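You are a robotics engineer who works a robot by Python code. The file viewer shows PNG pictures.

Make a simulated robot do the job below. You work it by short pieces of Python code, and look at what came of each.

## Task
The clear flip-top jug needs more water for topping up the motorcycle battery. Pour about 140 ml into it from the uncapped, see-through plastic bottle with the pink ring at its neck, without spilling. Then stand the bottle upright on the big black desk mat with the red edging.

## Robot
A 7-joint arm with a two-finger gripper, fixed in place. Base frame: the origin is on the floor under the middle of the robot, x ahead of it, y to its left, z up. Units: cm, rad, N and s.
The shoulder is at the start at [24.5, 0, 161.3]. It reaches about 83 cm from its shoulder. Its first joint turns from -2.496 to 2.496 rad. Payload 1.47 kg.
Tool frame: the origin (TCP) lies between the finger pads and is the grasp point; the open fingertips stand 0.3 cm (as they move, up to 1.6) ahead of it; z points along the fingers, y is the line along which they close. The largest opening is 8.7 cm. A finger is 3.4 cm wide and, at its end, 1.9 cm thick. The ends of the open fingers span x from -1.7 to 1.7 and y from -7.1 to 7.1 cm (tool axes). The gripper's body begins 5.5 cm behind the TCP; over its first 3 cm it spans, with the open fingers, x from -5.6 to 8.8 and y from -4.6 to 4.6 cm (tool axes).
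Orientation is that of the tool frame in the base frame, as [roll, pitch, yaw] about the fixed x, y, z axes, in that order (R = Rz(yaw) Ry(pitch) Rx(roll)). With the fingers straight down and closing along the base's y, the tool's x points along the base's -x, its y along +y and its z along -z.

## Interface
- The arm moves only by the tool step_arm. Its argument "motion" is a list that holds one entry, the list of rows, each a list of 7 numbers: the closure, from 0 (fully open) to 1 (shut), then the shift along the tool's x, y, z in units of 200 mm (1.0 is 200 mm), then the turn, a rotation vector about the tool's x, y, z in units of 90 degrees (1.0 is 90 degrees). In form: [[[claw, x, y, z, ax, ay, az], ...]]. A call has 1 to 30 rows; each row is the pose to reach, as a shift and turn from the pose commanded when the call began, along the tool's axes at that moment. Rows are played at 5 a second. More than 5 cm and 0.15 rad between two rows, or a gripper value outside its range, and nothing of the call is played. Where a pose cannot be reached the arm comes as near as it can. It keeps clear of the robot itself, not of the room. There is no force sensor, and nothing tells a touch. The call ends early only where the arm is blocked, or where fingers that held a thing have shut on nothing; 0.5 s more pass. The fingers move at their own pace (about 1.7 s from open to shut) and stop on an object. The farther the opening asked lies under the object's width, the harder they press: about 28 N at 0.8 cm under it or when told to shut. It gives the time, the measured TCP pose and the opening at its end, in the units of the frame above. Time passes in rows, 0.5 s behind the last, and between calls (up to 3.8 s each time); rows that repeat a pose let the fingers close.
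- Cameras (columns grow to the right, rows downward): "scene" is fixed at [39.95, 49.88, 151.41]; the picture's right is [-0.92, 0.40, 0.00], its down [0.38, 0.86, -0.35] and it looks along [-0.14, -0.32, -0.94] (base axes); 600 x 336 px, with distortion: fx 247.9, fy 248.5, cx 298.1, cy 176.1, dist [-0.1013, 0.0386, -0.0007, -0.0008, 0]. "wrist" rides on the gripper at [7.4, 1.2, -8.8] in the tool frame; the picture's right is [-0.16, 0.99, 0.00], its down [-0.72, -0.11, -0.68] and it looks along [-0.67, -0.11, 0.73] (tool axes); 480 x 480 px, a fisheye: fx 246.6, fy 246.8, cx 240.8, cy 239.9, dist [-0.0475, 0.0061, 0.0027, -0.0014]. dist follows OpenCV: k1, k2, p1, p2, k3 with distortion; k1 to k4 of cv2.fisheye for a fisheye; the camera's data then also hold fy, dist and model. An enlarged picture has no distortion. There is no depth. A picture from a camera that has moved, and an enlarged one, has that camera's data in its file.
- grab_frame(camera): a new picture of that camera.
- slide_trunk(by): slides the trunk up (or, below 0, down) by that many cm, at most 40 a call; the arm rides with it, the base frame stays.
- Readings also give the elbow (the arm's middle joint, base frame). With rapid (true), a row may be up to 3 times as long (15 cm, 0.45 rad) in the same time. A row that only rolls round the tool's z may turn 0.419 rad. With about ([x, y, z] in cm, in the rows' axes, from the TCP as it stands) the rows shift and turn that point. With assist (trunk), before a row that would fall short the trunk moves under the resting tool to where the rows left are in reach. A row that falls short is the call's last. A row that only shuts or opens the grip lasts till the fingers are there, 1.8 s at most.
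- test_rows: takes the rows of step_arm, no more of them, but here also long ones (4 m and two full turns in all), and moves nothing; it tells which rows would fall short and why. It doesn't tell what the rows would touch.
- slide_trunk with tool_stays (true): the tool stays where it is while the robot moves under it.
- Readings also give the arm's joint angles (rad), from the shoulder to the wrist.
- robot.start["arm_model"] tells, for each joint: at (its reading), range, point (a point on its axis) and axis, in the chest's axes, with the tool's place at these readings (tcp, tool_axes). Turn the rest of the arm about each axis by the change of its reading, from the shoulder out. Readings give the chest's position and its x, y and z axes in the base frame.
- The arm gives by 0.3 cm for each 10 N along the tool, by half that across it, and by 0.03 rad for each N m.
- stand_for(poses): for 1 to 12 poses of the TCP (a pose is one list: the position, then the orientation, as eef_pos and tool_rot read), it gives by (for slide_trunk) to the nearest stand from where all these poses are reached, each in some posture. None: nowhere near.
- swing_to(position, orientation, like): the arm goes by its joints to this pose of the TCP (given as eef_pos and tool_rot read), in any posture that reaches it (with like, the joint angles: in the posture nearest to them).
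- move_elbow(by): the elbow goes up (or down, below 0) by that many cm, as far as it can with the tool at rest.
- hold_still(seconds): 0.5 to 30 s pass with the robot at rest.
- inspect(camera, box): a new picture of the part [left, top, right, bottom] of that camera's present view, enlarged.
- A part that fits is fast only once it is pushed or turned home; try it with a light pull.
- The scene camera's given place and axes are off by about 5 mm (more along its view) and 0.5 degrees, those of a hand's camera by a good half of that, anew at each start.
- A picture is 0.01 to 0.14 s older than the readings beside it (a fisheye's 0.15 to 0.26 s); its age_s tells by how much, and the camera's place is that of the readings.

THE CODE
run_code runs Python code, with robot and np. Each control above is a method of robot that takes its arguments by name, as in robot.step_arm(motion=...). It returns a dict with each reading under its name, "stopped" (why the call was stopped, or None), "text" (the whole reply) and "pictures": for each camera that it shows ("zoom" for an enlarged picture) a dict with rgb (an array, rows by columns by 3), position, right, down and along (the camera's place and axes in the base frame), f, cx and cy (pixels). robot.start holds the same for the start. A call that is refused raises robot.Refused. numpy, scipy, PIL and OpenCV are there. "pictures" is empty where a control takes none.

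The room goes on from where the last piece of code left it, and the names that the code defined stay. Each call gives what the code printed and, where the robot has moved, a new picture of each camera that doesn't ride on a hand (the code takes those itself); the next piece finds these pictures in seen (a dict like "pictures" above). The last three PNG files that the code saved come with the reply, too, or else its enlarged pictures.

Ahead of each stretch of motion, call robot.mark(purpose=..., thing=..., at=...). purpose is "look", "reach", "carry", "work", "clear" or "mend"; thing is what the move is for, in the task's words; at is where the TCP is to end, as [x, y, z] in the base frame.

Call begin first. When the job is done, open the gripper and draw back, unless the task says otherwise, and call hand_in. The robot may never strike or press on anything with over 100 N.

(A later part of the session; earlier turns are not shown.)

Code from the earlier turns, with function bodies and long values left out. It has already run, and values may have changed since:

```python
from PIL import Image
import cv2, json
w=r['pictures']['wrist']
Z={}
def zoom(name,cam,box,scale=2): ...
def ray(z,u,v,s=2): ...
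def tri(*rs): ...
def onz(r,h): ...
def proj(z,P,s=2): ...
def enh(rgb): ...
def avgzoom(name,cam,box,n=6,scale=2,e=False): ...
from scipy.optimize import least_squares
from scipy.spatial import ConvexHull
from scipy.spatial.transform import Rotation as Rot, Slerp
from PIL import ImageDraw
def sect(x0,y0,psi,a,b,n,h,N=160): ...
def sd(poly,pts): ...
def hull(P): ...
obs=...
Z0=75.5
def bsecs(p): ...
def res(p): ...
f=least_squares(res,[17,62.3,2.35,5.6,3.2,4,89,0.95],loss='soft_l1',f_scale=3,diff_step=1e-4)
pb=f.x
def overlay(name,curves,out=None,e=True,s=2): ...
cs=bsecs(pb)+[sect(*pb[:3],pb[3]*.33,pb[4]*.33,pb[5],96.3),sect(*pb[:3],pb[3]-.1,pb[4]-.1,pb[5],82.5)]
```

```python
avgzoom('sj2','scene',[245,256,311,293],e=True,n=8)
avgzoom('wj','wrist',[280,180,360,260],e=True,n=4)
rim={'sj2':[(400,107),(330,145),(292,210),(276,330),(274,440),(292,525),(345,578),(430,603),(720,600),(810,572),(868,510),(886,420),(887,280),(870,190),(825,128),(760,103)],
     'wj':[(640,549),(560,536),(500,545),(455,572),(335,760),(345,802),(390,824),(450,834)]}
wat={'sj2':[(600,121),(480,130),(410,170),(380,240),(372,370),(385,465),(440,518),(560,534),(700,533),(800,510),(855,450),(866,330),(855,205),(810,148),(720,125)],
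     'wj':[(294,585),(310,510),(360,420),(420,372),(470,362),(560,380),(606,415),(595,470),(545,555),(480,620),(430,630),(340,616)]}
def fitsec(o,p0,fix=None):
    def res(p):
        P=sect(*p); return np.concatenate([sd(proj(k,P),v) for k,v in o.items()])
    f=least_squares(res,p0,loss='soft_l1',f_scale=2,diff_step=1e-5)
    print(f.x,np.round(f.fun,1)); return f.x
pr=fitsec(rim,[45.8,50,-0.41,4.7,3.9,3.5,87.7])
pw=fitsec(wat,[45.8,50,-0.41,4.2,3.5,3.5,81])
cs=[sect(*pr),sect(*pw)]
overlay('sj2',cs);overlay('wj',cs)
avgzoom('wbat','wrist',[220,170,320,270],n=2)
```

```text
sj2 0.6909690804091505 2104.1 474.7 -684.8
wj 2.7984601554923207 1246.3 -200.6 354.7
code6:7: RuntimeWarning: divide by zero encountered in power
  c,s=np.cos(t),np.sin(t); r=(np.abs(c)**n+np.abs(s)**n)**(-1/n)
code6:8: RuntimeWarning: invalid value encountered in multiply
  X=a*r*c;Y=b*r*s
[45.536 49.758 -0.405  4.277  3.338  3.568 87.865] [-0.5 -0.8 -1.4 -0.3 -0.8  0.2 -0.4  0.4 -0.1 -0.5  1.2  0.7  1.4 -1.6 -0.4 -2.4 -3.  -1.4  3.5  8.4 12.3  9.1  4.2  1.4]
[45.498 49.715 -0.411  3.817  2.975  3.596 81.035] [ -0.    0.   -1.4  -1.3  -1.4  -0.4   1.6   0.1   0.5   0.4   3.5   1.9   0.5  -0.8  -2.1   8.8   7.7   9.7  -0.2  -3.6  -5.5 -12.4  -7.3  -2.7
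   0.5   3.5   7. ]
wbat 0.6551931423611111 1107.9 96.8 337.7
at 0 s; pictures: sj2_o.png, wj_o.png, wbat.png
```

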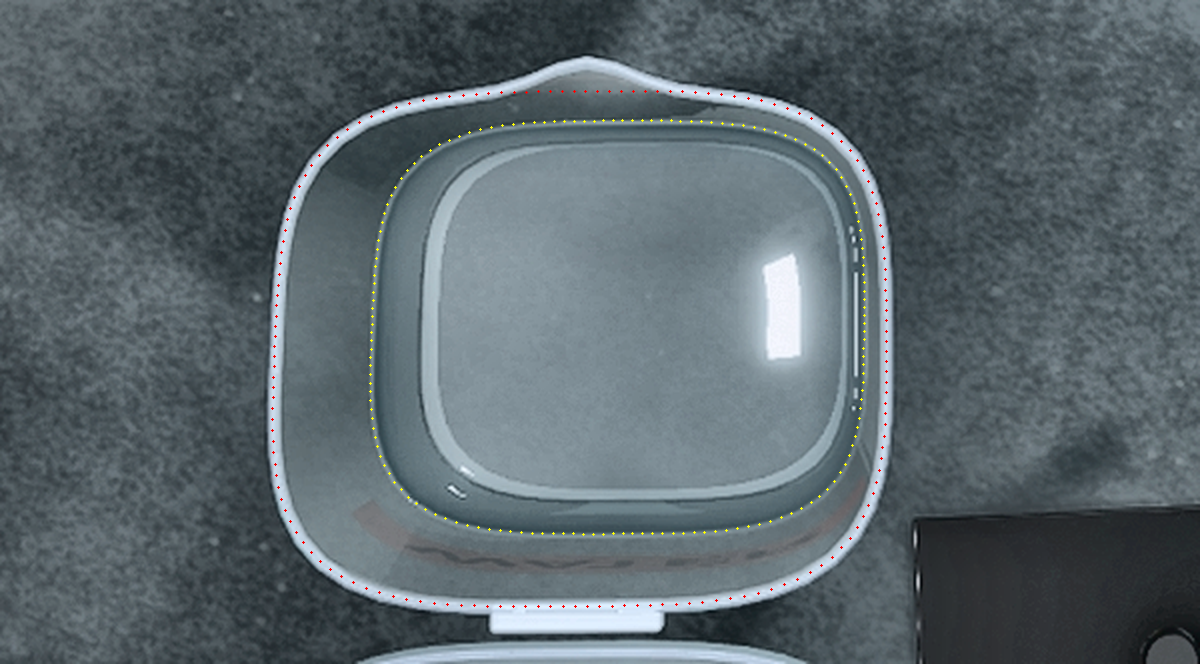

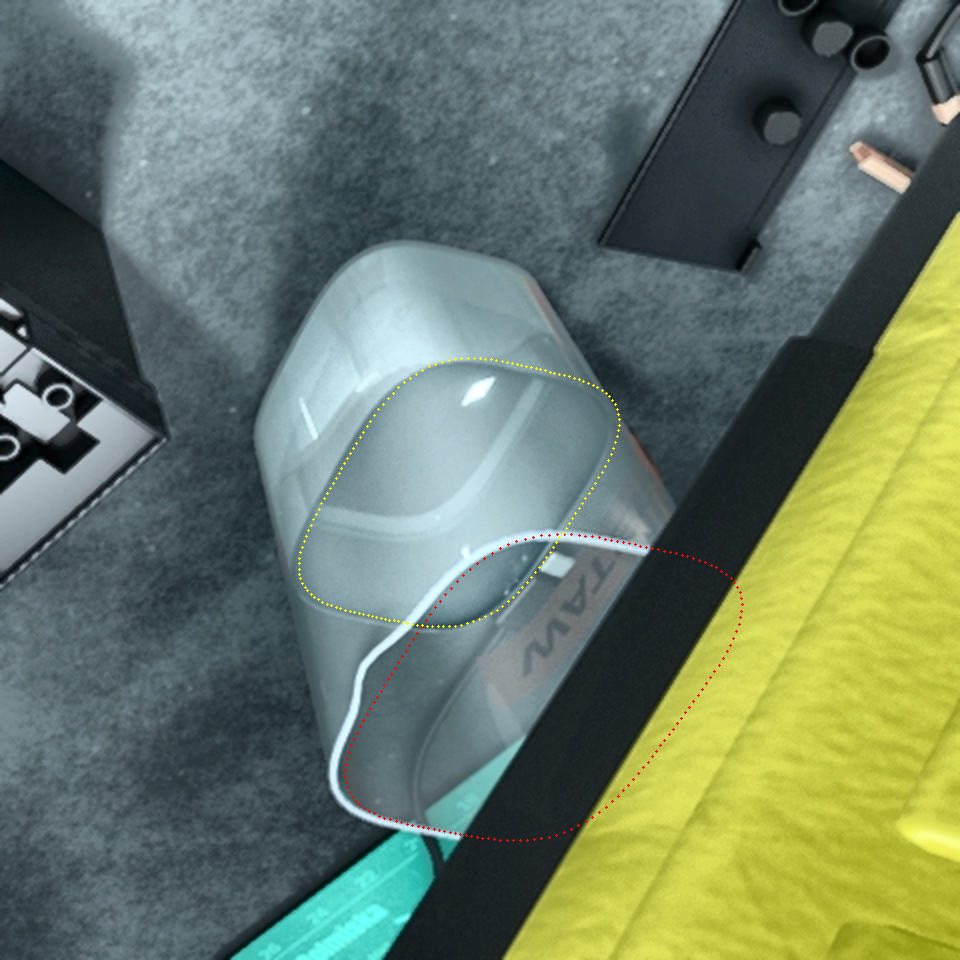

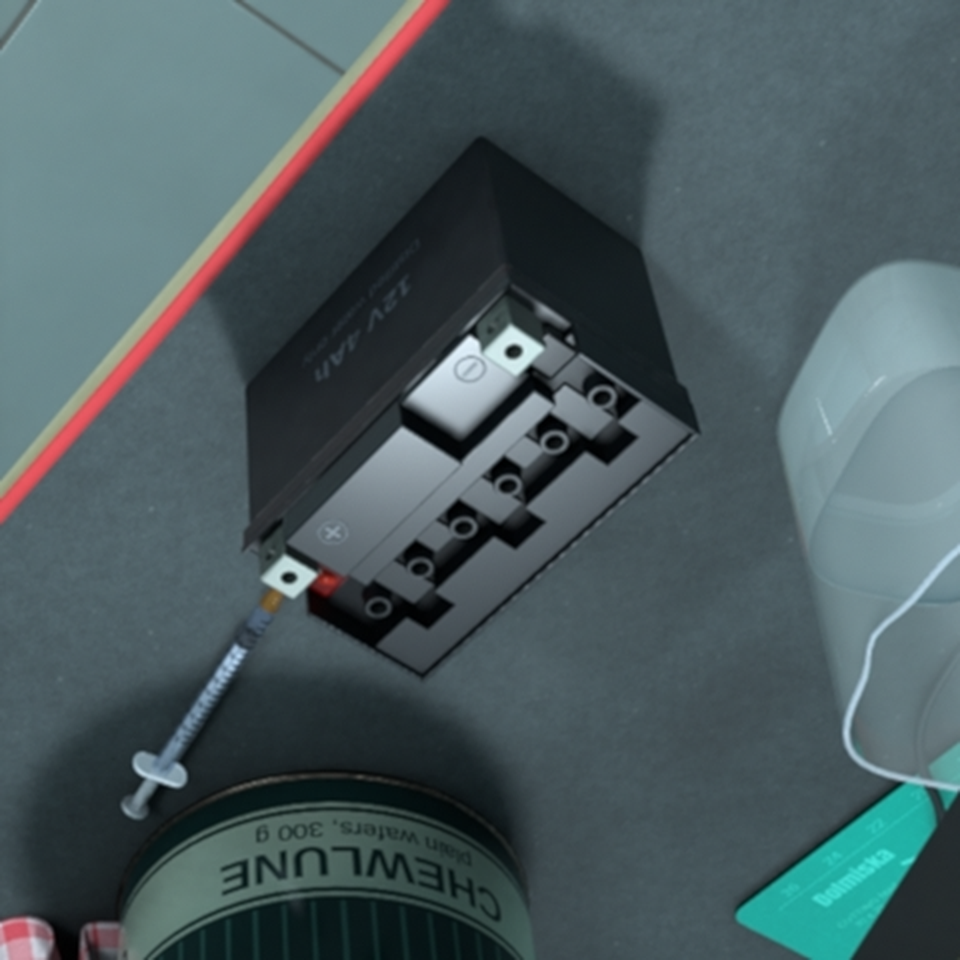

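```python
print('bat -',tri(ray('sall',683,209),ray('wbat',514,351)))
print('bat +',tri(ray('sall',577,166),ray('wbat',289,577)))
print('bat c',tri(ray('sall',671,287),ray('wbat',699,432)))
print('bat c',tri(ray('sall',541,229),ray('wbat',423,677)))
print('bat base',onz(ray('wbat',481,137),75.5))
for p in [(520,640),(472,702),(555,768)]: print('box base?',p,onz(ray('wall',*p),75.5),onz(ray('wall',*p),88),onz(ray('wall',*p),94))
for p in [(590,645),(705,705),(625,772)]: print('box top?',p,onz(ray('wall',*p),75.5),onz(ray('wall',*p),88),onz(ray('wall',*p),94))
for p in [(300,25),(35,470),(1160,360),(1112,660)]: print('mat',onz(ray('sall',*p),75.5))
print('tin',onz(ray('sall',410,280),75.5),onz(ray('sall',228,268),95))
am=robot.start['arm_model']
AT=np.array(am['at']);RG=np.array(am['range']);PT=np.array(am['point']);AX=np.array(am['axis'])
TC=np.array(am['tcp']);TA=np.array(am['tool_axes']).T
print(np.linalg.norm(AX,axis=1), np.degrees(RG*np.linalg.norm(AX,axis=1)[:,None]))
def fk(q,cz=152.72,allp=False):
    R=np.eye(3);t=np.array([0.01,0.03,cz]);pts=[]
    for i in range(7):
        pts.append(R@PT[i]+t)
        Ri=Rot.from_rotvec(AX[i]*(q[i]-AT[i])).as_matrix()
        t=t+R@(PT[i]-Ri@PT[i]);R=R@Ri
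    p=R@TC+t
    return (p,R@TA,np.array(pts)) if allp else (p,R@TA)
print(fk(AT,allp=True))
print(fk(np.zeros(7),allp=True))
```

```text
bat - (array([37.339, 38.411, 83.692]), [np.float64(0.12162622687015415), np.float64(0.12162622687014768)])
bat + (array([43.39 , 32.247, 83.743]), [np.float64(0.10642368062529423), np.float64(0.10642368062530776)])
bat c (array([40.411, 42.973, 83.595]), [np.float64(0.3795780606211413), np.float64(0.3795780606211544)])
bat c (array([47.532, 35.446, 83.601]), [np.float64(0.21962717399686357), np.float64(0.21962717399686213)])
bat base [36.331 38.383 75.5  ]
box base? (520, 640) [32.254 80.923 75.5  ] [26.06  69.966 88.   ] [23.086 64.707 94.   ]
box base? (472, 702) [41.042 78.238 75.5  ] [32.727 67.929 88.   ] [28.736 62.981 94.   ]
box base? (555, 768) [56.848 97.611 75.5  ] [44.72  82.628 88.   ] [38.899 75.436 94.   ]
box top? (590, 645) [34.486 90.652 75.5  ] [27.754 77.348 88.   ] [24.522 70.962 94.   ]
box top? (705, 705) [ 47.227 113.506  75.5  ] [37.42  94.688 88.   ] [32.713 85.655 94.   ]
box top? (625, 772) [ 59.785 110.266  75.5  ] [46.948 92.23  88.   ] [40.787 83.573 94.   ]
mat [61.961  8.301 75.5  ]
mat [89.653 35.607 75.5  ]
mat [ 7.216 63.129 75.5  ]
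mat [21.547 78.803 75.5  ]
tin [59.499 33.56  75.5  ] [64.356 32.657 95.   ]
[1. 3. 2. 4. 1. 3. 1.] [[-141.     141.   ]
 [ -71.999  110.998]
 [ -71.999   71.999]
 [ -68.001  147.999]
 [-164.001  164.001]
 [-117.002  117.002]
 [-172.     172.   ]]
(array([ 13.99,  34.44, 118.42]), array([[-1.   , -0.   ,  0.   ],
       [-0.   ,  1.   ,  0.001],
       [-0.   ,  0.001, -1.   ]]), array([[ 24.51,   0.03, 161.22],
       [ 24.82,   2.22, 143.62],
       [ 22.62,   6.46, 136.08],
       [ 10.98,  18.73, 136.72],
       [ 11.76,  22.8 , 138.93],
       [ 13.99,  34.42, 136.66],
       [ 13.99,  34.43, 130.66]]))
(array([28.778,  2.789, 88.923]), array([[-1.,  0., -0.],
       [ 0.,  1.,  0.],
       [ 0.,  0., -1.]]), array([[ 24.51 ,   0.03 , 161.22 ],
       [ 26.722,   0.028, 143.62 ],
       [ 26.718,   2.798, 135.135],
       [ 36.363,   2.79 , 121.227],
       [ 36.36 ,   2.789, 116.53 ],
       [ 28.784,   2.79 , 107.163],
       [ 28.785,   2.793, 101.163]]))
at 0 s; pictures: none, as the robot has not moved
```

```python
def toolR(yaw,pitch,roll=0):
    z=np.array([np.cos(yaw)*np.cos(pitch),np.sin(yaw)*np.cos(pitch),-np.sin(pitch)])
    x=np.array([np.cos(yaw)*np.sin(pitch),np.sin(yaw)*np.sin(pitch),np.cos(pitch)])
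    R=np.stack([x,np.cross(z,x),z],1)
    return R@Rot.from_rotvec([0,0,roll]).as_matrix()
def rpy(R): return Rot.from_matrix(R).as_euler('xyz')
import warnings; warnings.filterwarnings('ignore')
def sf(poses):
    try:
        r=robot.stand_for(poses=[list(map(float,p))+list(map(float,rpy(R))) for p,R in poses])
        return r['text']
    except robot.Refused as e: return 'REF '+str(e)
B=np.array([16.95,62.15]);psi=2.296
for yaw in [psi,np.radians(115),np.radians(97)]:
  for pit in [0.02,0.3]:
    for back in [0,2,4,8]:
        p=np.r_[B-back*np.array([np.cos(yaw),np.sin(yaw)]),85]
        print(round(np.degrees(yaw)),pit,back,sf([(p,toolR(yaw,pit))]))
```

```text
132 0.02 0 by: -60.0
132 0.02 2 by: -60.0
132 0.02 4 by: -60.0
132 0.02 8 by: -50.0
132 0.3 0 by: -60.0
132 0.3 2 by: -50.0
132 0.3 4 by: -50.0
132 0.3 8 by: -50.0
115 0.02 0 by: -60.0
115 0.02 2 by: -50.0
115 0.02 4 by: -50.0
115 0.02 8 by: -50.0
115 0.3 0 by: -50.0
115 0.3 2 by: -50.0
115 0.3 4 by: -50.0
115 0.3 8 by: -40.0
97 0.02 0 by: -50.0
97 0.02 2 by: -50.0
97 0.02 4 by: -50.0
97 0.02 8 by: -40.0
97 0.3 0 by: -50.0
97 0.3 2 by: -50.0
97 0.3 4 by: -40.0
97 0.3 8 by: -40.0
at 0 s; pictures: scene
```

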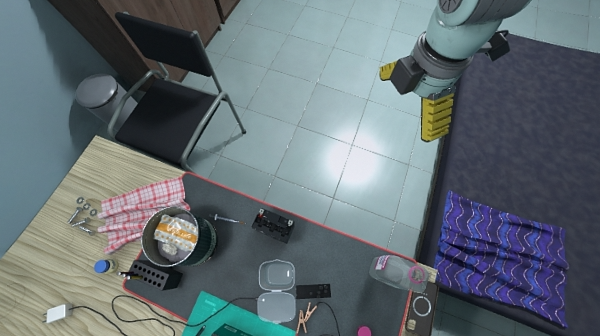

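```python
U=AX/np.linalg.norm(AX,axis=1)[:,None]; NH=np.round(np.linalg.norm(AX,axis=1)).astype(int)
R=np.eye(3);A0=[]
for i in range(7):
    a=R.T@U[i];A0.append(np.round(a)); print(a)
    R=R@Rot.from_rotvec(A0[-1]*NH[i]*AT[i]).as_matrix()
RT0=np.round(R.T@TA);print(R.T@TA)
chain=[(0,0),(1,8.5),(1,4.7),(1,4.7),(2,4.7),(2,4.7),(3,4.7),(3,4.7),(3,4.7),(3,4.7),(4,4.7),(5,4.8),(5,4.7),(5,4.7),(6,6.0)]
def rot(a,t):
    K=np.array([[0,-a[2],a[1]],[a[2],0,-a[0]],[-a[1],a[0],0]]);return np.eye(3)+np.sin(t)*K+(1-np.cos(t))*K@K
def fk(q,cz=152.72,allp=False):
    R=np.eye(3);p=np.array([24.51,0.03,cz+8.5]);pts=[];axs=[]
    Rs=[rot(A0[j],q[j]) for j in range(7)]
    for j,L in chain:
        p=p-R[:,2]*L;pts.append(p);axs.append(R@A0[j]);R=R@Rs[j]
    p=p-R[:,2]*12.24
    if allp:
        J=np.zeros((6,7))
        for (j,L),pp,a in zip(chain,pts,axs):
            J[:3,j]+=np.cross(a,p-pp);J[3:,j]+=a
        return p,R@RT0,np.array(pts),J
    return p,R@RT0
p,R,pts,J=fk(AT,allp=True);print(p,R,pts-[0,0,152.72])
def ik(p,R,cz,q0,it=60,cen=0.05):
    q=np.array(q0,float);mid=RG.mean(1);half=(RG[:,1]-RG[:,0])/2;W=1/NH
    for k in range(it):
        pp,RR,pts,J=fk(q,cz,True)
        e=np.r_[p-pp,20*Rot.from_matrix(R@RR.T).as_rotvec()];J=J.copy();J[3:]*=20
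        n=np.linalg.norm(e)
        if n<0.01 and k>3: break
        if n>8:e*=8/n
        w=W.copy()
        for _ in range(3):
            Jw=J*w;Ji=Jw.T@np.linalg.inv(Jw@Jw.T+0.5*np.eye(6))
            g=-cen*((q-mid)/half)**5*(k<4)*(w>0)
            dq=w*(Ji@e+(np.eye(7)-Ji@Jw)@g)
            bad=((q+dq<RG[:,0])&(q<=RG[:,0]+1e-6))|((q+dq>RG[:,1])&(q>=RG[:,1]-1e-6))
            if not (bad&(w>0)).any():break
            w=np.where(bad,0,w)
        q=np.clip(q+dq,RG[:,0],RG[:,1])
    return q,n
def margin(q): return (np.minimum(q-RG[:,0],RG[:,1]-q)*NH).min()
rng=np.random.default_rng(0)
for cz in [105,100,95,92]:
  for pit in [0,0.2,0.35]:
    sols=[]
    for k in range(12):
        q0=rng.uniform(RG[:,0],RG[:,1]);q0[0]=rng.uniform(-2.2,-0.5)
        q,n=ik(np.r_[B-1.0*np.array([np.cos(psi),np.sin(psi)]),85],toolR(psi,pit),cz,q0)
        if n<0.05: sols.append((round(margin(q),2),q,fk(q,cz,True)[2][:,2].min()))
    sols.sort(key=lambda s:-s[0]);print(cz,pit,len(sols))
    for s in sols[:3]:print('   ',s)
avgzoom('arm','scene',[340,0,600,146],n=1);
```

```text
[ 0.  0. -1.]
[ 0. -1.  0.]
[-1. -0.  0.]
[-0. -1. -0.]
[-0. -0. -1.]
[-0. -1.  0.]
[-0.  0. -1.]
[[-1. -0. -0.]
 [-0.  1. -0.]
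 [ 0. -0. -1.]]
[ 13.99   34.457 118.403] [[-1.    -0.     0.001]
 [-0.     1.     0.001]
 [-0.001  0.001 -1.   ]] [[ 24.51    0.03    8.5  ]
 [ 24.51    0.03    0.   ]
 [ 24.614   0.767  -4.641]
 [ 24.818   2.222  -9.105]
 [ 25.119   4.359 -13.28 ]
 [ 22.621   6.471 -16.655]
 [ 18.282   7.749 -17.932]
 [ 14.521  10.549 -18.258]
 [ 11.946  14.422 -17.58 ]
 [ 10.97   18.742 -16.007]
 [ 11.751  22.813 -13.793]
 [ 12.548  26.971 -11.531]
 [ 13.418  31.499 -12.447]
 [ 13.981  34.43  -16.077]
 [ 13.984  34.439 -22.077]]
105 0 9
    (np.float64(0.91), array([-1.377,  0.341,  0.001,  0.128,  1.599, -0.307,  1.525]), np.float64(85.00330428995152))
    (np.float64(0.91), array([-1.469,  0.341,  0.062,  0.126, -1.476,  0.312, -1.621]), np.float64(85.00063352447548))
    (np.float64(0.91), array([-1.45 ,  0.341,  0.05 ,  0.127, -1.49 ,  0.311, -1.619]), np.float64(85.00039524260012))
105 0.2 6
    (np.float64(0.91), array([-1.457,  0.344,  0.053,  0.176, -1.878,  0.329, -1.224]), np.float64(87.18331253716009))
    (np.float64(0.86), array([-1.604,  0.347,  0.157,  0.165,  1.388, -0.333,  1.885]), np.float64(87.43220457110355))
    (np.float64(0.66), array([-0.945,  0.373, -0.298,  0.104,  1.021, -0.28 ,  1.802]), np.float64(87.43381652811757))
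105 0.35 7
    (np.float64(0.73), array([-1.735,  0.371,  0.241,  0.158,  1.25 , -0.365,  2.032]), np.float64(89.19787761131646))
    (np.float64(0.59), array([-1.866,  0.384,  0.326,  0.125,  1.337, -0.368,  1.949]), np.float64(89.1973373876714))
    (np.float64(0.54), array([-0.871,  0.419, -0.359,  0.071, -2.308,  0.276, -1.158]), np.float64(89.20050903061137))
100 0 8
    (np.float64(0.91), array([-1.182,  0.344, -0.139,  0.175, -1.853,  0.304, -1.347]), np.float64(82.42168357699511))
    (np.float64(0.91), array([-1.543,  0.341,  0.12 ,  0.18 ,  1.562, -0.316,  1.8  ]), np.float64(82.2549730922665))
    (np.float64(0.86), array([-1.596,  0.342,  0.158,  0.175,  1.609, -0.318,  1.786]), np.float64(82.41829304564027))
100 0.2 8
    (np.float64(0.86), array([-1.531,  0.359,  0.113,  0.21 ,  1.223, -0.355,  2.112]), np.float64(83.86871089692782))
    (np.float64(0.86), array([-1.539,  0.359,  0.12 ,  0.209, -1.911,  0.355, -1.031]), np.float64(83.89030251738413))
    (np.float64(0.86), array([-1.374,  0.358, -0.006,  0.215,  1.091, -0.354,  2.129]), np.float64(83.70121890435071))
100 0.35 8
    (np.float64(0.73), array([-1.504,  0.384,  0.084,  0.214, -2.137,  0.396, -0.881]), np.float64(85.61103610223664))
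    (np.float64(0.73), array([-1.392,  0.383, -0.003,  0.217,  0.917, -0.394,  2.273]), np.float64(85.5352427684105))
    (np.float64(0.68), array([-1.441,  0.383,  0.036,  0.216, -2.186,  0.395, -0.873]), np.float64(85.54563596286178))
95 0 10
    (np.float64(0.86), array([-1.487,  0.358,  0.086,  0.217,  1.389, -0.326,  2.03 ]), np.float64(78.82776655898007))
    (np.float64(0.86), array([-1.283,  0.358, -0.071,  0.218,  1.223, -0.323,  2.034]), np.float64(78.82376611026834))
    (np.float64(0.73), array([-1.732,  0.364,  0.265,  0.188,  1.603, -0.333,  1.955]), np.float64(79.70206236300598))
95 0.2 11
    (np.float64(0.7), array([-1.012,  0.399, -0.277,  0.191,  0.807, -0.348,  2.234]), np.float64(81.98158444051957))
    (np.float64(0.61), array([-1.815,  0.399,  0.325,  0.185, -1.78 ,  0.384, -0.99 ]), np.float64(82.12027830958083))
    (np.float64(0.55), array([-1.859,  0.403,  0.353,  0.174, -1.755,  0.386, -1.017]), np.float64(82.42901607889287))
95 0.35 6
    (np.float64(0.63), array([-1.457,  0.417,  0.05 ,  0.224,  0.93 , -0.424,  2.374]), np.float64(82.68961576967611))
    (np.float64(0.63), array([-1.034,  0.436, -0.268,  0.18 ,  0.693, -0.383,  2.363]), np.float64(84.04204225008439))
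    (np.float64(0.61), array([-0.984,  0.443, -0.302,  0.166,  0.686, -0.372,  2.354]), np.float64(84.49431183666314))
92 0 11
    (np.float64(0.81), array([-1.201,  0.376, -0.135,  0.222, -2.031,  0.328, -1.013]), np.float64(77.31162299674277))
    (np.float64(0.64), array([-1.79 ,  0.384,  0.31 ,  0.188,  1.581, -0.345,  2.03 ]), np.float64(78.25237978261814))
    (np.float64(0.59), array([-1.824,  0.387,  0.333,  0.18 , -1.536,  0.347, -1.131]), np.float64(78.47870944490798))
92 0.2 7
    (np.float64(0.69), array([-1.713,  0.415,  0.256,  0.208, -1.894,  0.398, -0.874]), np.float64(79.88910554820565))
    (np.float64(0.69), array([-1.339,  0.408, -0.031,  0.235, -2.168,  0.391, -0.793]), np.float64(79.1354195975592))
    (np.float64(0.54), array([-0.885,  0.442, -0.36 ,  0.156,  0.792, -0.33 ,  2.273]), np.float64(81.57674768272325))
92 0.35 10
    (np.float64(0.6), array([-1.551,  0.444,  0.123,  0.215, -2.17 ,  0.441, -0.741]), np.float64(81.43889443613551))
    (np.float64(0.56), array([-1.082,  0.459, -0.231,  0.186,  0.718, -0.401,  2.425]), np.float64(82.31949517730128))
    (np.float64(0.53), array([-1.866,  0.468,  0.343,  0.163, -2.027,  0.444, -0.886]), np.float64(82.91945169548691))
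arm 0.0 522.4 -84.1 395.4
at 0 s; pictures: arm.png
```

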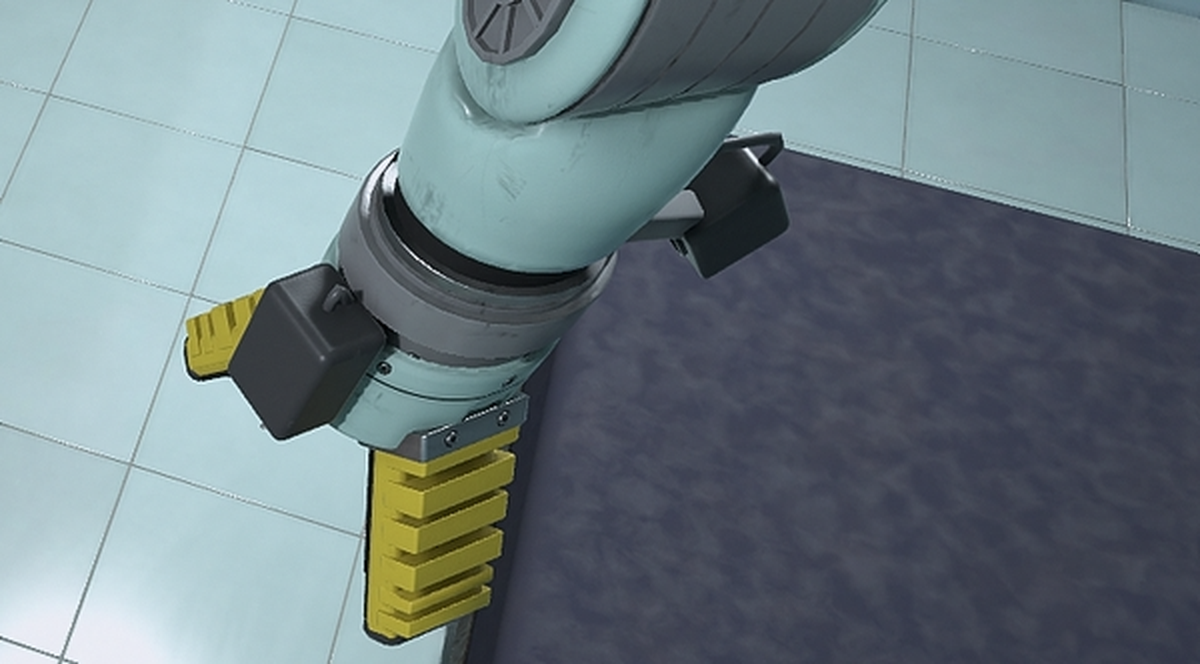

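```python
z=avgzoom('fing','wrist',[70,150,420,380],n=1)
def pose(r): return np.array(r['eef_pos']),Rot.from_euler('xyz',r['tool_rot']).as_matrix()
p0,R0=pose(robot.start)
def fray(w,u,v,s=2):
    u=(u+0.5)/s-0.5; v=(v+0.5)/s-0.5
    K=np.array([[w['f'],0,w['cx']],[0,w['fy'],w['cy']],[0,0,1]])
    x,y=cv2.fisheye.undistortPoints(np.array([[[u,v]]],float),K,np.array(w['dist']))[0,0]
    d=w['along']+x*w['right']+y*w['down'];return np.array(w['position']),d/np.linalg.norm(d)
def intool(r,p,R,x):
    o=R.T@(r[0]-p);d=R.T@r[1];return o+d*(x-o[0])/d[0]
for uv in [(723,378),(660,480),(598,582),(238,437),(283,515),(330,594),(815,395),(775,655),(480,590)]:
    print(uv,intool(fray(w,*uv),p0,R0,1.7),intool(fray(w,*uv),p0,R0,-1.7))
for uv in [(365,630),(368,455),(490,600),(518,432),(185,345),(200,380)]:
    print(uv,intool(ray('arm',*uv),p0,R0,-1.7),intool(ray('arm',*uv),p0,R0,1.7))
```

```text
fing 0.0 222.8 230.2 197.7
(723, 378) [ 1.7    5.466 -0.34 ] [-1.7    8.133  4.814]
(660, 480) [ 1.7    3.131 -3.193] [-1.7    4.378  0.226]
(598, 582) [ 1.7    1.785 -5.01 ] [-1.7    2.215 -2.695]
(238, 437) [ 1.7   -5.867 -0.11 ] [ -1.7   -10.09    5.183]
(283, 515) [ 1.7   -3.534 -3.008] [-1.7   -6.339  0.524]
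(330, 594) [ 1.7   -2.14  -4.829] [-1.7   -4.098 -2.405]
(815, 395) [ 1.7    7.507 -1.219] [-1.7   11.414  3.399]
(775, 655) [ 1.7    3.952 -6.602] [-1.7    5.698 -5.256]
(480, 590) [ 1.7    0.157 -4.929] [-1.7   -0.405 -2.566]
(365, 630) [-1.7    6.453 -0.416] [1.7   5.191 4.106]
(368, 455) [-1.7    2.495 -5.272] [ 1.7    0.682 -1.427]
(490, 600) [-1.7    8.564 -5.703] [ 1.7    7.596 -1.918]
(518, 432) [-1.7    5.669 -9.922] [ 1.7    4.298 -6.725]
(185, 345) [-1.7   -6.521 -1.258] [ 1.7   -9.591  3.147]
(200, 380) [-1.7   -5.118 -0.822] [ 1.7   -7.993  3.643]
at 0 s; pictures: fing.png
```

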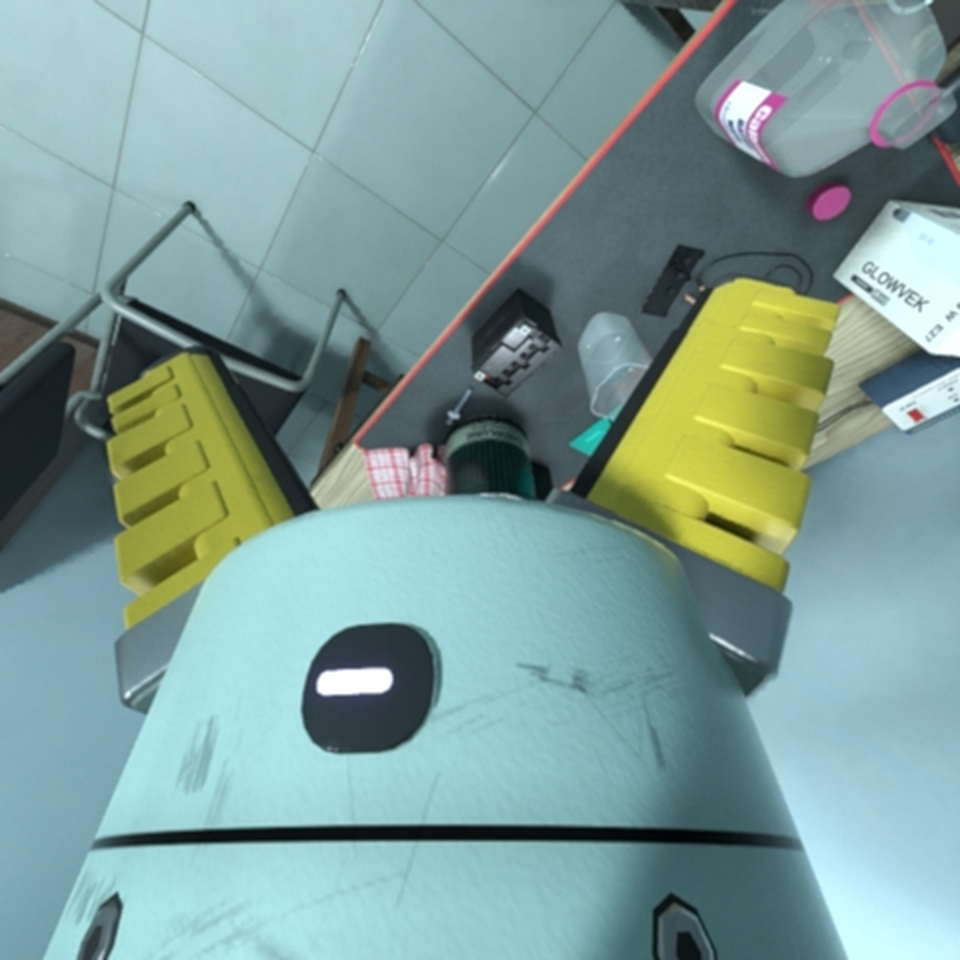

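```python
def circ(c,ax,r,N=60):
    ax=ax/np.linalg.norm(ax);u=np.cross(ax,[0.3,0.5,0.1]);u/=np.linalg.norm(u);v=np.cross(ax,u)
    t=np.linspace(0,2*np.pi,N)[:,None];return c+r*(np.cos(t)*u+np.sin(t)*v)
p,R,pts,J=fk(AT,allp=True)
cs=[circ(pts[14],R[:,2],3.5),circ(pts[13],pts[14]-pts[12],3.5),circ(pts[12],pts[13]-pts[11],3.5),circ(pts[11],pts[12]-pts[10],3.5)]
cs.append(np.array([p+R@[-5.6,y,zz] for y in (-1.3,1.3) for zz in np.linspace(-12,-5.5,14)]))
overlay('arm',cs,e=False)
bc=np.array([41.75,36.9]);bu=np.array([0.70,-0.714]);bv=np.array([0.714,0.70])
def dbat(P):
    P=np.atleast_2d(P);d=P[:,:2]-bc
    e=np.stack([np.abs(d@bu)-5.5,np.abs(d@bv)-3.6,P[:,2]-83.9],1)
    return np.linalg.norm(np.maximum(e,0),axis=1)
def armpts(q,cz):
    p,R,pts,J=fk(q,cz,True);pts=np.vstack([pts,p-5.5*R[:,2]])
    return np.vstack([a+(b-a)*t for a,b in zip(pts[:-1],pts[1:]) for t in (0,.33,.66)]+[pts[-1]])
ub=np.array([np.cos(psi),np.sin(psi)])
for cz in [116,113,110,106,102,98]:
  for pit in [0,0.06]:
    sols=[]
    for k in range(25):
        q0=rng.uniform(RG[:,0],RG[:,1]);q0[0]=rng.uniform(-2.2,-0.5);q0[5]=-abs(q0[5])
        q,n=ik(np.r_[B-4.4*ub,87.2],toolR(psi,pit),cz,q0)
        if n<0.05 and margin(q)>0.1: sols.append((round(dbat(armpts(q,cz)).min(),2),round(margin(q),2),q))
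    sols.sort(key=lambda s:-s[0]);print(cz,pit,len(sols))
    for s in sols[:2]+sols[-1:]:print('   ',*s)
```

```text
116 0 19
    5.3 0.76 [-1.371  0.382  0.037 -0.042 -1.199  0.372 -2.242]
    5.3 0.79 [-1.367  0.382  0.035 -0.042  1.942 -0.372  0.899]
    5.3 0.79 [-1.367  0.382  0.035 -0.042  1.942 -0.372  0.899]
116 0.06 19
    6.65 0.65 [-1.572  0.43   0.165 -0.109  1.945 -0.396  0.836]
    6.63 0.66 [-1.591  0.425  0.176 -0.103  1.945 -0.397  0.853]
    6.0 0.94 [-1.37   0.332  0.035  0.053 -1.371  0.339 -1.959]
113 0 15
    5.68 0.47 [-1.534  0.486  0.156 -0.179  1.971 -0.421  0.692]
    5.68 0.43 [-1.407  0.492  0.071 -0.19   2.003 -0.411  0.648]
    4.32 1.01 [-1.252  0.311 -0.037  0.104 -1.468  0.33  -1.837]
113 0.06 21
    6.86 0.33 [-1.358  0.517  0.037 -0.215  1.983 -0.393  0.626]
    6.76 0.49 [-1.748  0.483  0.297 -0.16   1.874 -0.419  0.809]
    5.52 0.82 [-0.966  0.319 -0.216  0.088  1.409 -0.306  1.349]
110 0 17
    5.51 0.37 [-0.961  0.521 -0.25  -0.199  2.146 -0.362  0.618]
    4.78 0.42 [-1.997  0.356  0.419  0.005  2.075 -0.404  1.24 ]
    3.73 1.06 [-1.3    0.294 -0.007  0.164 -1.559  0.328 -1.609]
110 0.06 16
    6.64 0.32 [-0.918  0.538 -0.289 -0.207 -0.996  0.342 -2.494]
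    6.59 0.34 [-0.886  0.531 -0.309 -0.196  2.133 -0.334  0.665]
    4.82 0.96 [-1.097  0.293 -0.146  0.172  1.302 -0.325  1.632]
106 0 18
    5.66 0.17 [-1.78   0.59   0.383 -0.241  1.703 -0.423  0.709]
    5.64 0.11 [-0.989  0.598 -0.266 -0.269  2.275 -0.391  0.588]
    3.01 1.03 [-1.428  0.29   0.085  0.212  1.577 -0.33   1.759]
106 0.06 21
    6.72 0.16 [-1.906  0.593  0.468 -0.215  1.577 -0.41   0.821]
    6.72 0.15 [-1.894  0.595  0.461 -0.218  1.58  -0.409  0.812]
    4.01 1.02 [-1.256  0.292 -0.041  0.23  -1.838  0.341 -1.269]
102 0 15
    3.62 0.2 [ 1.033 -0.331 -0.528 -0.095 -1.102 -0.377  1.638]
    3.56 0.22 [ 1.048 -0.327 -0.52  -0.102 -1.105 -0.374  1.651]
    2.37 1.02 [-1.332  0.298  0.017  0.251  1.381 -0.339  1.96 ]
102 0.06 13
    5.19 0.14 [-0.46   0.442 -0.559 -0.007  1.414 -0.233  1.436]
    4.81 0.14 [-2.156  0.345  0.56   0.085 -1.192  0.388 -1.459]
    3.38 0.99 [-1.38   0.303  0.056  0.26  -1.805  0.35  -1.09 ]
98 0 16
    3.08 0.15 [-2.113  0.345  0.554  0.122  1.961 -0.377  1.793]
    3.04 0.16 [ 1.041 -0.342 -0.548 -0.127 -1.183 -0.375  1.803]
    1.87 0.97 [-1.482  0.316  0.141  0.266 -1.684  0.345 -1.034]
98 0.06 10
    3.96 0.17 [-2.075  0.346  0.542  0.144  1.857 -0.379  1.9  ]
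    3.78 0.23 [-2.017  0.338  0.511  0.164  1.835 -0.371  1.944]
    2.88 0.82 [-1.152  0.321 -0.131  0.276  1.048 -0.374  2.178]
at 0 s; pictures: arm_o.png
```

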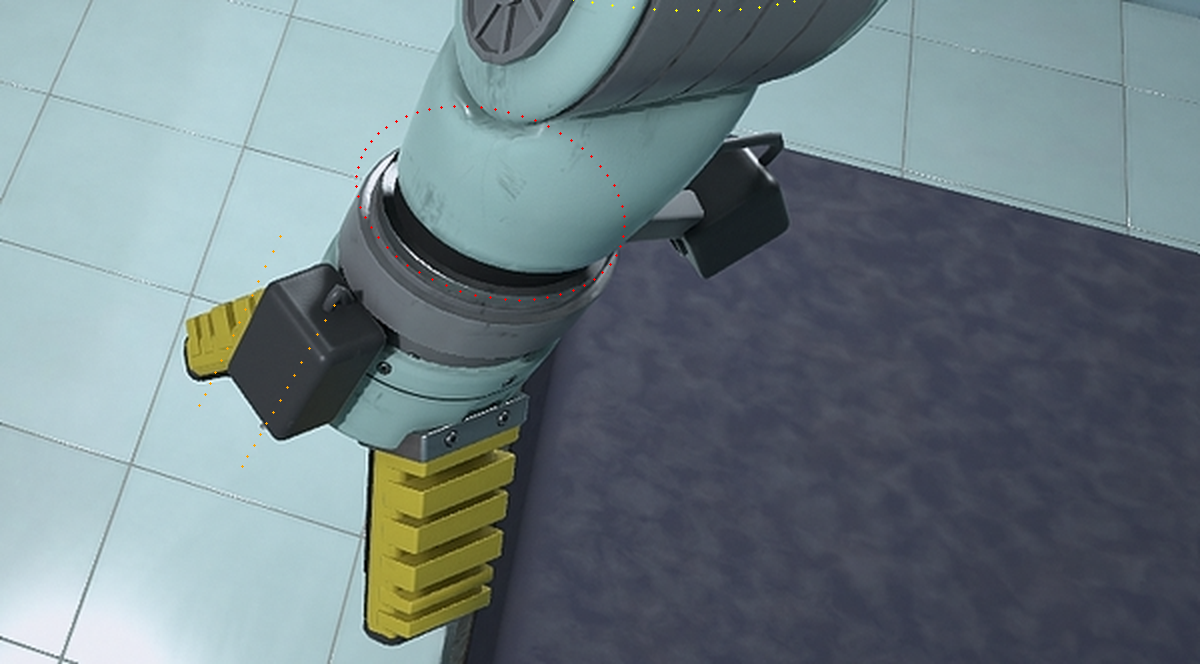

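```python
# bottle interior, bottle frame: X long, Y narrow, H up
g=0.12
gx,gy,gh=np.meshgrid(np.arange(-5.4+g/2,5.4,g),np.arange(-3.12+g/4,3.12,g/2),np.arange(0.25,20.8,g),indexing='ij')
sc=np.interp(gh,[0,1,14,18.8,20.8],[0.93,1,1,0.295,0.295])
ins=(np.abs(gx/(5.33*sc-0.08))**4.7+np.abs(gy/(3.09*sc-0.08))**4.7)<1
VX=np.stack([gx[ins],gy[ins],gh[ins]],1);dv=g*g*g/2
print('cap',len(VX)*dv,'water',[(h,round((VX[:,2]<h).sum()*dv)) for h in (6.5,7,7.5)])
def keep(th):
    up=np.array([0,-np.sin(th),np.cos(th)]);return ((VX-[0,0.83,20.8])@up<0).sum()*dv
print([(t,round(keep(np.radians(t)))) for t in range(76,102,2)])
CZ=117.5;GZ=87.2;GB=4.4;PIT=0.03
JC=np.array([45.52,49.74]);RIM=87.85
LIP=np.array([96.3-GZ,0.9,GB])
def pourpose(gam,th,dz=2.5,back=1.7):
    R=toolR(gam,0,th);d=np.array([np.sin(gam),-np.cos(gam)])
    return np.r_[JC-back*d,RIM+dz]-R@LIP,R
for cz in [117.5,123]:
  for gam in [70,85,100,110]:
    sols=[]
    for k in range(20):
        q0=rng.uniform(RG[:,0],RG[:,1]);q0[0]=rng.uniform(-2.2,-0.3);q0[4]=rng.uniform(1,2.8);q0[6]=2
        q,n=ik(*pourpose(np.radians(gam),np.radians(95)),cz,q0)
        if n<0.05 and q[4]>0 and q[6]>0: sols.append((round(margin(q),2),q))
    sols.sort(key=lambda s:-s[0]);print(cz,gam,len(sols))
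    for s in sols[:3]:print('   ',*s)
```

```text
cap 962.09856 water [(6.5, 377), (7, 406), (7.5, 435)]
[(76, 818), (78, 771), (80, 706), (82, 631), (84, 555), (86, 479), (88, 404), (90, 327), (92, 254), (94, 180), (96, 110), (98, 62), (100, 34)]
117.5 70 10
    0.47 [-1.587  0.048  0.079  0.439  2.389  0.169  2.509]
    0.46 [-1.524  0.05   0.011  0.439  2.398  0.15   2.374]
    0.41 [-1.428  0.049 -0.09   0.437  2.448  0.121  2.135]
117.5 85 9
    0.08 [-1.602 -0.018  0.431  0.46   2.781  0.114  2.868]
    0.07 [-1.599 -0.018  0.427  0.46   2.789  0.114  2.852]
    0.0 [-1.635 -0.024  0.466  0.456  2.715  0.121  3.002]
117.5 100 0
117.5 110 0
123 70 15
    0.6 [-1.045  0.028 -0.326  0.342  1.907 -0.032  2.239]
    0.59 [-1.036  0.027 -0.332  0.341  1.857 -0.034  2.276]
    0.52 [-1.116  0.035 -0.282  0.348  2.345 -0.015  1.894]
123 85 12
    0.31 [-1.518  0.     0.218  0.401  2.546  0.019  2.69 ]
    0.27 [-1.516  0.     0.216  0.401  2.59   0.018  2.642]
    0.16 [-1.508  0.001  0.211  0.401  2.707  0.017  2.513]
123 100 9
    0.14 [-1.492 -0.015  0.397  0.363  2.715 -0.12   2.864]
    0.11 [-1.481 -0.013  0.391  0.364  2.679 -0.121  2.887]
    0.07 [-1.513 -0.018  0.409  0.361  2.789 -0.118  2.816]
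123 110 11
    0.08 [ 0.081 -0.07  -0.564  0.336  0.323 -0.592  2.92 ]
    0.08 [-1.491  0.004  0.457  0.302  2.743 -0.248  2.92 ]
    0.08 [ 0.083 -0.071 -0.565  0.336  0.32  -0.592  2.919]
at 0 s; pictures: none, as the robot has not moved
```

```python
def rows_from(pc,Rc,poses,claw):
    out=[]
    for i,(p,R) in enumerate(poses):
        c=claw[i] if hasattr(claw,'__len__') else claw
        out.append([float(c)]+list(map(float,Rc.T@(p-pc)/20))+list(map(float,Rot.from_matrix(Rc.T@R).as_rotvec()/(np.pi/2))))
    return out
def sm(t): t=np.clip(t,0,1);return t*t*(3-2*t)
def lin(a,b,n,ease=True):
    s=Slerp([0,1],Rot.from_matrix([a[1],b[1]]));ts=np.arange(1,n+1)/n
    if ease: ts=sm(ts)
    return [(a[0]+(b[0]-a[0])*t,s(t).as_matrix()) for t in ts]
GAM=np.radians(68)
G=(np.r_[B-GB*ub,GZ],toolR(psi,PIT))
PRE=(np.r_[B-(GB+3.0)*ub,GZ+4],toolR(psi,PIT))
LIFT=(G[0]+[0,0,5],G[1])
PO=pourpose(GAM,np.radians(98),back=1.0)
def sim(poses,q,cz,every=1):
    for i,(p,R) in enumerate(poses):
        q,n=ik(p,R,cz,q,cen=0.03)
        if i%every==0 or i==len(poses)-1: print(i,p,q,round(n,2),'m',round(margin(q),2),'bat',round(dbat(armpts(q,cz)).min(),1))
    return q
for CZ in (117.5,):
    off=np.array([0,0,152.72-CZ]);up=lambda P:(P[0]+off,P[1])
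    q=sim(lin((p0,R0),up(PRE),20),AT,152.72,4)
    q=sim(lin(PRE,G,4)+lin(G,LIFT,4)+lin(LIFT,PO,24),q,CZ,3)
    poses=lin((p0,R0),up(PRE),6,False)+[up(G),up(LIFT)]+[up(P) for P in lin(LIFT,PO,8,False)]+[up(P) for P in lin(PO,LIFT,6,False)]
    r=robot.test_rows(motion=[rows_from(p0,R0,poses,0)]);print(r['text'])
```

```text
0 [ 13.938  34.601 118.557] [-1.443  0.156 -0.628  0.41  -1.281 -0.681  1.378] 0.34 m 0.0 bat 45.5
4 [ 15.127  37.904 119.737] [-1.289  0.156 -0.628  0.427 -1.049 -0.681  1.378] 0.15 m 0.0 bat 45.3
8 [ 17.273  43.869 121.868] [-0.946  0.142 -0.6    0.399 -0.48  -0.652  1.517] 0.0 m 0.06 bat 45.1
12 [ 19.61   50.365 124.189] [-0.622  0.162 -0.509  0.275  0.223 -0.51   1.668] 0.0 m 0.24 bat 45.2
16 [ 21.374  55.265 125.939] [-0.663  0.249 -0.365  0.142  0.973 -0.355  1.491] 0.0 m 0.53 bat 44.3
19 [ 21.858  56.612 126.42 ] [-0.769  0.278 -0.294  0.109  1.274 -0.331  1.356] 0.0 m 0.67 bat 43.3
0 [21.547 56.963 90.575] [-0.827  0.29  -0.262  0.094  1.36  -0.327  1.301] 0.0 m 0.73 bat 7.8
3 [19.868 58.857 87.2  ] [-1.413  0.362  0.06  -0.017  1.907 -0.362  0.959] 0.5 m 0.85 bat 6.0
6 [19.868 58.857 91.419] [-1.083  0.481 -0.152 -0.167  2.033 -0.359  0.659] 0.0 m 0.5 bat 10.0
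9 [20.16  58.67  92.206] [-1.001  0.489 -0.208 -0.179  2.095 -0.357  0.643] 0.0 m 0.47 bat 10.3
12 [21.532 57.793 92.235] [-0.862  0.477 -0.29  -0.192  2.261 -0.37   0.628] 0.0 m 0.42 bat 8.3
15 [23.715 56.396 92.28 ] [-0.654  0.45  -0.41  -0.203  2.479 -0.385  0.644] 0.0 m 0.38 bat 6.3
18 [26.362 54.702 92.335] [-0.387  0.4   -0.544 -0.203  2.666 -0.385  0.686] 0.0 m 0.17 bat 6.1
21 [29.124 52.935 92.392] [-0.207  0.36  -0.628 -0.22   2.862 -0.403  0.754] 0.56 m 0.0 bat 7.2
24 [31.655 51.316 92.444] [-0.087  0.281 -0.628 -0.204  2.862 -0.401  0.828] 2.43 m 0.0 bat 7.1
27 [33.606 50.067 92.485] [ 0.015  0.216 -0.628 -0.193  2.862 -0.395  0.863] 4.01 m 0.0 bat 7.2
30 [34.63  49.412 92.506] [ 0.078  0.178 -0.628 -0.19   2.862 -0.392  0.865] 4.86 m 0.0 bat 7.1
31 [34.705 49.364 92.508] [ 0.083  0.175 -0.628 -0.19   2.862 -0.391  0.864] 4.93 m 0.0 bat 7.1
would fall short: row 7, 18, 19, 20 (row 7: the arm can't take that pose from this posture; short by 0.7 cm and 0.0 rad; another posture of the arm reaches the last pose; with assist the robot looks for a place from which the rows are in reach)
at 0 s; pictures: scene
```

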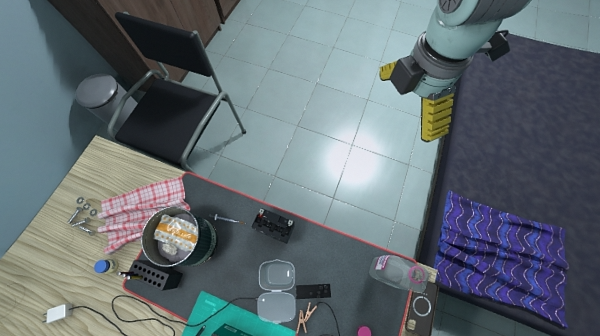

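```python
PIT=0.05
G=(np.r_[B-GB*ub,GZ],toolR(psi,PIT))
PRE=(np.r_[B-(GB+3.0)*ub,GZ+4],toolR(psi,PIT))
LIFT=(G[0]+[0,0,5],G[1])
for CZ,gam in ((115,68),(114,68),(114,60),(114,78)):
    PO=pourpose(np.radians(gam),np.radians(98),back=1.0)
    print('---',CZ,gam)
    off=np.array([0,0,152.72-CZ]);up=lambda P:(P[0]+off,P[1])
    q=sim(lin((p0,R0),up(PRE),20),AT,152.72,40)
    q=sim(lin(PRE,G,4)+lin(G,LIFT,4)+lin(LIFT,PO,24),q,CZ,3)
    poses=lin((p0,R0),up(PRE),6,False)+[up(G),up(LIFT)]+[up(P) for P in lin(LIFT,PO,8,False)]+[up(P) for P in lin(PO,LIFT,6,False)]
    r=robot.test_rows(motion=[rows_from(p0,R0,poses,0)]);print(r['text'],[k for k in r])
```

```text
--- 115 68
0 [ 13.938  34.601 118.576] [-1.444  0.156 -0.628  0.411 -1.281 -0.681  1.378] 0.35 m 0.0 bat 45.5
19 [ 21.858  56.612 128.92 ] [-0.697  0.263 -0.357  0.146  1.064 -0.34   1.538] 0.0 m 0.54 bat 46.1
0 [21.547 56.963 90.575] [-0.738  0.273 -0.333  0.133  1.134 -0.331  1.493] 0.0 m 0.59 bat 7.9
3 [19.868 58.857 87.2  ] [-1.077  0.337 -0.142  0.046  1.613 -0.316  1.168] 0.0 m 0.93 bat 5.7
6 [19.868 58.857 91.419] [-0.85   0.316 -0.294  0.098  1.284 -0.301  1.434] 0.0 m 0.67 bat 9.2
9 [20.16  58.67  92.206] [-0.796  0.304 -0.328  0.108  1.233 -0.298  1.487] 0.0 m 0.6 bat 9.4
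12 [21.532 57.793 92.235] [-0.692  0.255 -0.38   0.129  1.211 -0.292  1.55 ] 0.0 m 0.5 bat 7.6
15 [23.715 56.396 92.28 ] [-0.561  0.17  -0.45   0.164  1.137 -0.286  1.669] 0.0 m 0.36 bat 6.1
18 [26.362 54.702 92.335] [-0.512  0.072 -0.507  0.222  1.041 -0.279  1.862] 0.0 m 0.24 bat 6.2
21 [29.124 52.935 92.392] [-0.57   0.003 -0.558  0.283  0.981 -0.247  2.097] 0.0 m 0.14 bat 7.7
24 [31.655 51.316 92.444] [-0.675 -0.031 -0.619  0.332  0.883 -0.193  2.362] 0.0 m 0.02 bat 8.9
27 [33.606 50.067 92.485] [-0.845 -0.02  -0.628  0.379  0.681 -0.127  2.793] 0.0 m 0.0 bat 9.6
30 [34.63  49.412 92.506] [-0.895 -0.014 -0.628  0.389  0.579 -0.095  3.002] 0.55 m 0.0 bat 9.5
31 [34.705 49.364 92.508] [-0.895 -0.014 -0.628  0.388  0.586 -0.092  3.002] 0.64 m 0.0 bat 9.4
would fall short: row 15, 16, 17, 18, 19, 20 (row 15: joint 2, 3 at its end (1 is at the shoulder); short by 0.6 cm and 1.326 rad; another posture of the arm reaches the last pose; with assist the robot looks for a place from which the rows are in reach) ['stopped', 'text', 'would fall short', 'pictures']
--- 114 68
0 [ 13.938  34.601 118.583] [-1.444  0.156 -0.628  0.411 -1.281 -0.681  1.378] 0.35 m 0.0 bat 45.5
19 [ 21.858  56.612 129.92 ] [-0.682  0.259 -0.374  0.158  1.012 -0.344  1.589] 0.0 m 0.51 bat 47.1
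0 [21.547 56.963 90.575] [-0.719  0.269 -0.351  0.145  1.077 -0.335  1.548] 0.0 m 0.55 bat 7.9
3 [19.868 58.857 87.2  ] [-1.014  0.328 -0.182  0.065  1.521 -0.309  1.247] 0.0 m 0.89 bat 5.5
6 [19.868 58.857 91.419] [-0.824  0.312 -0.315  0.11   1.221 -0.302  1.494] 0.0 m 0.63 bat 9.0
9 [20.16  58.67  92.206] [-0.775  0.301 -0.346  0.12   1.172 -0.301  1.546] 0.0 m 0.56 bat 9.3
12 [21.532 57.793 92.235] [-0.677  0.25  -0.397  0.141  1.143 -0.294  1.612] 0.0 m 0.46 bat 7.5
15 [23.715 56.396 92.28 ] [-0.564  0.163 -0.463  0.18   1.065 -0.29   1.736] 0.0 m 0.33 bat 6.1
18 [26.362 54.702 92.335] [-0.537  0.07  -0.516  0.239  0.984 -0.281  1.926] 0.0 m 0.22 bat 6.2
21 [29.124 52.935 92.392] [-0.605  0.005 -0.568  0.298  0.926 -0.246  2.158] 0.0 m 0.12 bat 7.7
24 [31.655 51.316 92.444] [-0.726 -0.023 -0.623  0.347  0.821 -0.188  2.44 ] 0.0 m 0.01 bat 8.9
27 [33.606 50.067 92.485] [-0.894 -0.01  -0.628  0.394  0.566 -0.125  2.92 ] 0.0 m 0.0 bat 9.6
30 [34.63  49.412 92.506] [-0.915 -0.009 -0.628  0.393  0.583 -0.091  3.002] 0.95 m 0.0 bat 9.2
31 [34.705 49.364 92.508] [-0.916 -0.009 -0.628  0.392  0.59  -0.089  3.002] 1.04 m 0.0 bat 9.2
would fall short: row 15, 16, 17, 18, 19, 20 (row 15: joint 2, 3 at its end (1 is at the shoulder); short by 0.6 cm and 1.414 rad; another posture of the arm reaches the last pose; with assist the robot looks for a place from which the rows are in reach) ['stopped', 'text', 'would fall short', 'pictures']
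--- 114 60
0 [ 13.938  34.601 118.583] [-1.444  0.156 -0.628  0.411 -1.281 -0.681  1.378] 0.35 m 0.0 bat 45.5
19 [ 21.858  56.612 129.92 ] [-0.682  0.259 -0.374  0.158  1.012 -0.344  1.589] 0.0 m 0.51 bat 47.1
0 [21.547 56.963 90.575] [-0.719  0.269 -0.351  0.145  1.077 -0.335  1.548] 0.0 m 0.55 bat 7.9
3 [19.868 58.857 87.2  ] [-1.014  0.328 -0.182  0.065  1.521 -0.309  1.247] 0.0 m 0.89 bat 5.5
6 [19.868 58.857 91.419] [-0.824  0.312 -0.315  0.11   1.221 -0.302  1.494] 0.0 m 0.63 bat 9.0
9 [20.161 58.7   92.206] [-0.778  0.3   -0.345  0.12   1.177 -0.3    1.542] 0.0 m 0.57 bat 9.2
12 [21.538 57.962 92.235] [-0.694  0.25  -0.389  0.141  1.178 -0.289  1.584] 0.0 m 0.48 bat 7.3
15 [23.729 56.787 92.28 ] [-0.605  0.169 -0.444  0.176  1.173 -0.274  1.658] 0.0 m 0.37 bat 5.9
18 [26.385 55.363 92.335] [-0.579  0.085 -0.495  0.22   1.186 -0.247  1.765] 0.0 m 0.27 bat 6.6
21 [29.157 53.876 92.392] [-0.621  0.023 -0.552  0.261  1.239 -0.196  1.87 ] 0.0 m 0.15 bat 8.4
24 [31.697 52.514 92.444] [-0.7   -0.006 -0.615  0.292  1.341 -0.126  1.922] 0.0 m 0.03 bat 9.8
27 [33.655 51.464 92.485] [-0.853  0.011 -0.625  0.329  1.674 -0.04   1.813] 0.01 m 0.01 bat 10.6
30 [34.683 50.913 92.506] [-0.907  0.02  -0.628  0.345  2.862 -0.01   0.731] 0.36 m 0.0 bat 10.6
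31 [34.758 50.873 92.508] [-0.907  0.02  -0.628  0.346  2.862 -0.009  0.738] 0.46 m 0.0 bat 10.6
would fall short: row 15, 18 (row 15: the arm can't take that pose from this posture; short by 1.1 cm and 3.386 rad; another posture of the arm reaches the last pose; with assist the robot looks for a place from which the rows are in reach) ['stopped', 'text', 'would fall short', 'pictures']
--- 114 78
0 [ 13.938  34.601 118.583] [-1.444  0.156 -0.628  0.411 -1.281 -0.681  1.378] 0.35 m 0.0 bat 45.5
19 [ 21.858  56.612 129.92 ] [-0.682  0.259 -0.374  0.158  1.012 -0.344  1.589] 0.0 m 0.51 bat 47.1
0 [21.547 56.963 90.575] [-0.719  0.269 -0.351  0.145  1.077 -0.335  1.548] 0.0 m 0.55 bat 7.9
3 [19.868 58.857 87.2  ] [-1.014  0.328 -0.182  0.065  1.521 -0.309  1.247] 0.0 m 0.89 bat 5.5
6 [19.868 58.857 91.419] [-0.824  0.312 -0.315  0.11   1.221 -0.302  1.494] 0.0 m 0.63 bat 9.0
9 [20.165 58.634 92.206] [-0.772  0.301 -0.347  0.12   1.166 -0.302  1.552] 0.0 m 0.56 bat 9.3
12 [21.558 57.583 92.235] [-0.656  0.25  -0.406  0.141  1.103 -0.301  1.645] 0.0 m 0.44 bat 7.8
15 [23.775 55.911 92.28 ] [-0.516  0.158 -0.483  0.184  0.954 -0.311  1.817] 0.0 m 0.29 bat 6.4
18 [26.462 53.883 92.335] [-0.49   0.059 -0.537  0.257  0.805 -0.327  2.068] 0.0 m 0.18 bat 6.0
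21 [29.268 51.767 92.392] [-0.573 -0.005 -0.582  0.332  0.704 -0.318  2.366] 0.0 m 0.09 bat 7.1
24 [31.838 49.828 92.444] [-0.714 -0.032 -0.623  0.397  0.576 -0.287  2.709] 0.0 m 0.01 bat 8.0
27 [33.819 48.333 92.485] [-0.831 -0.033 -0.628  0.436  0.489 -0.253  3.002] 0.6 m 0.0 bat 8.2
30 [34.859 47.549 92.506] [-0.825 -0.043 -0.628  0.429  0.575 -0.227  3.002] 2.04 m 0.0 bat 7.4
31 [34.935 47.492 92.508] [-0.825 -0.044 -0.628  0.429  0.581 -0.225  3.002] 2.14 m 0.0 bat 7.4
every row is in reach ['stopped', 'text', 'every row is in reach', 'pictures']
at 0 s; pictures: scene
```

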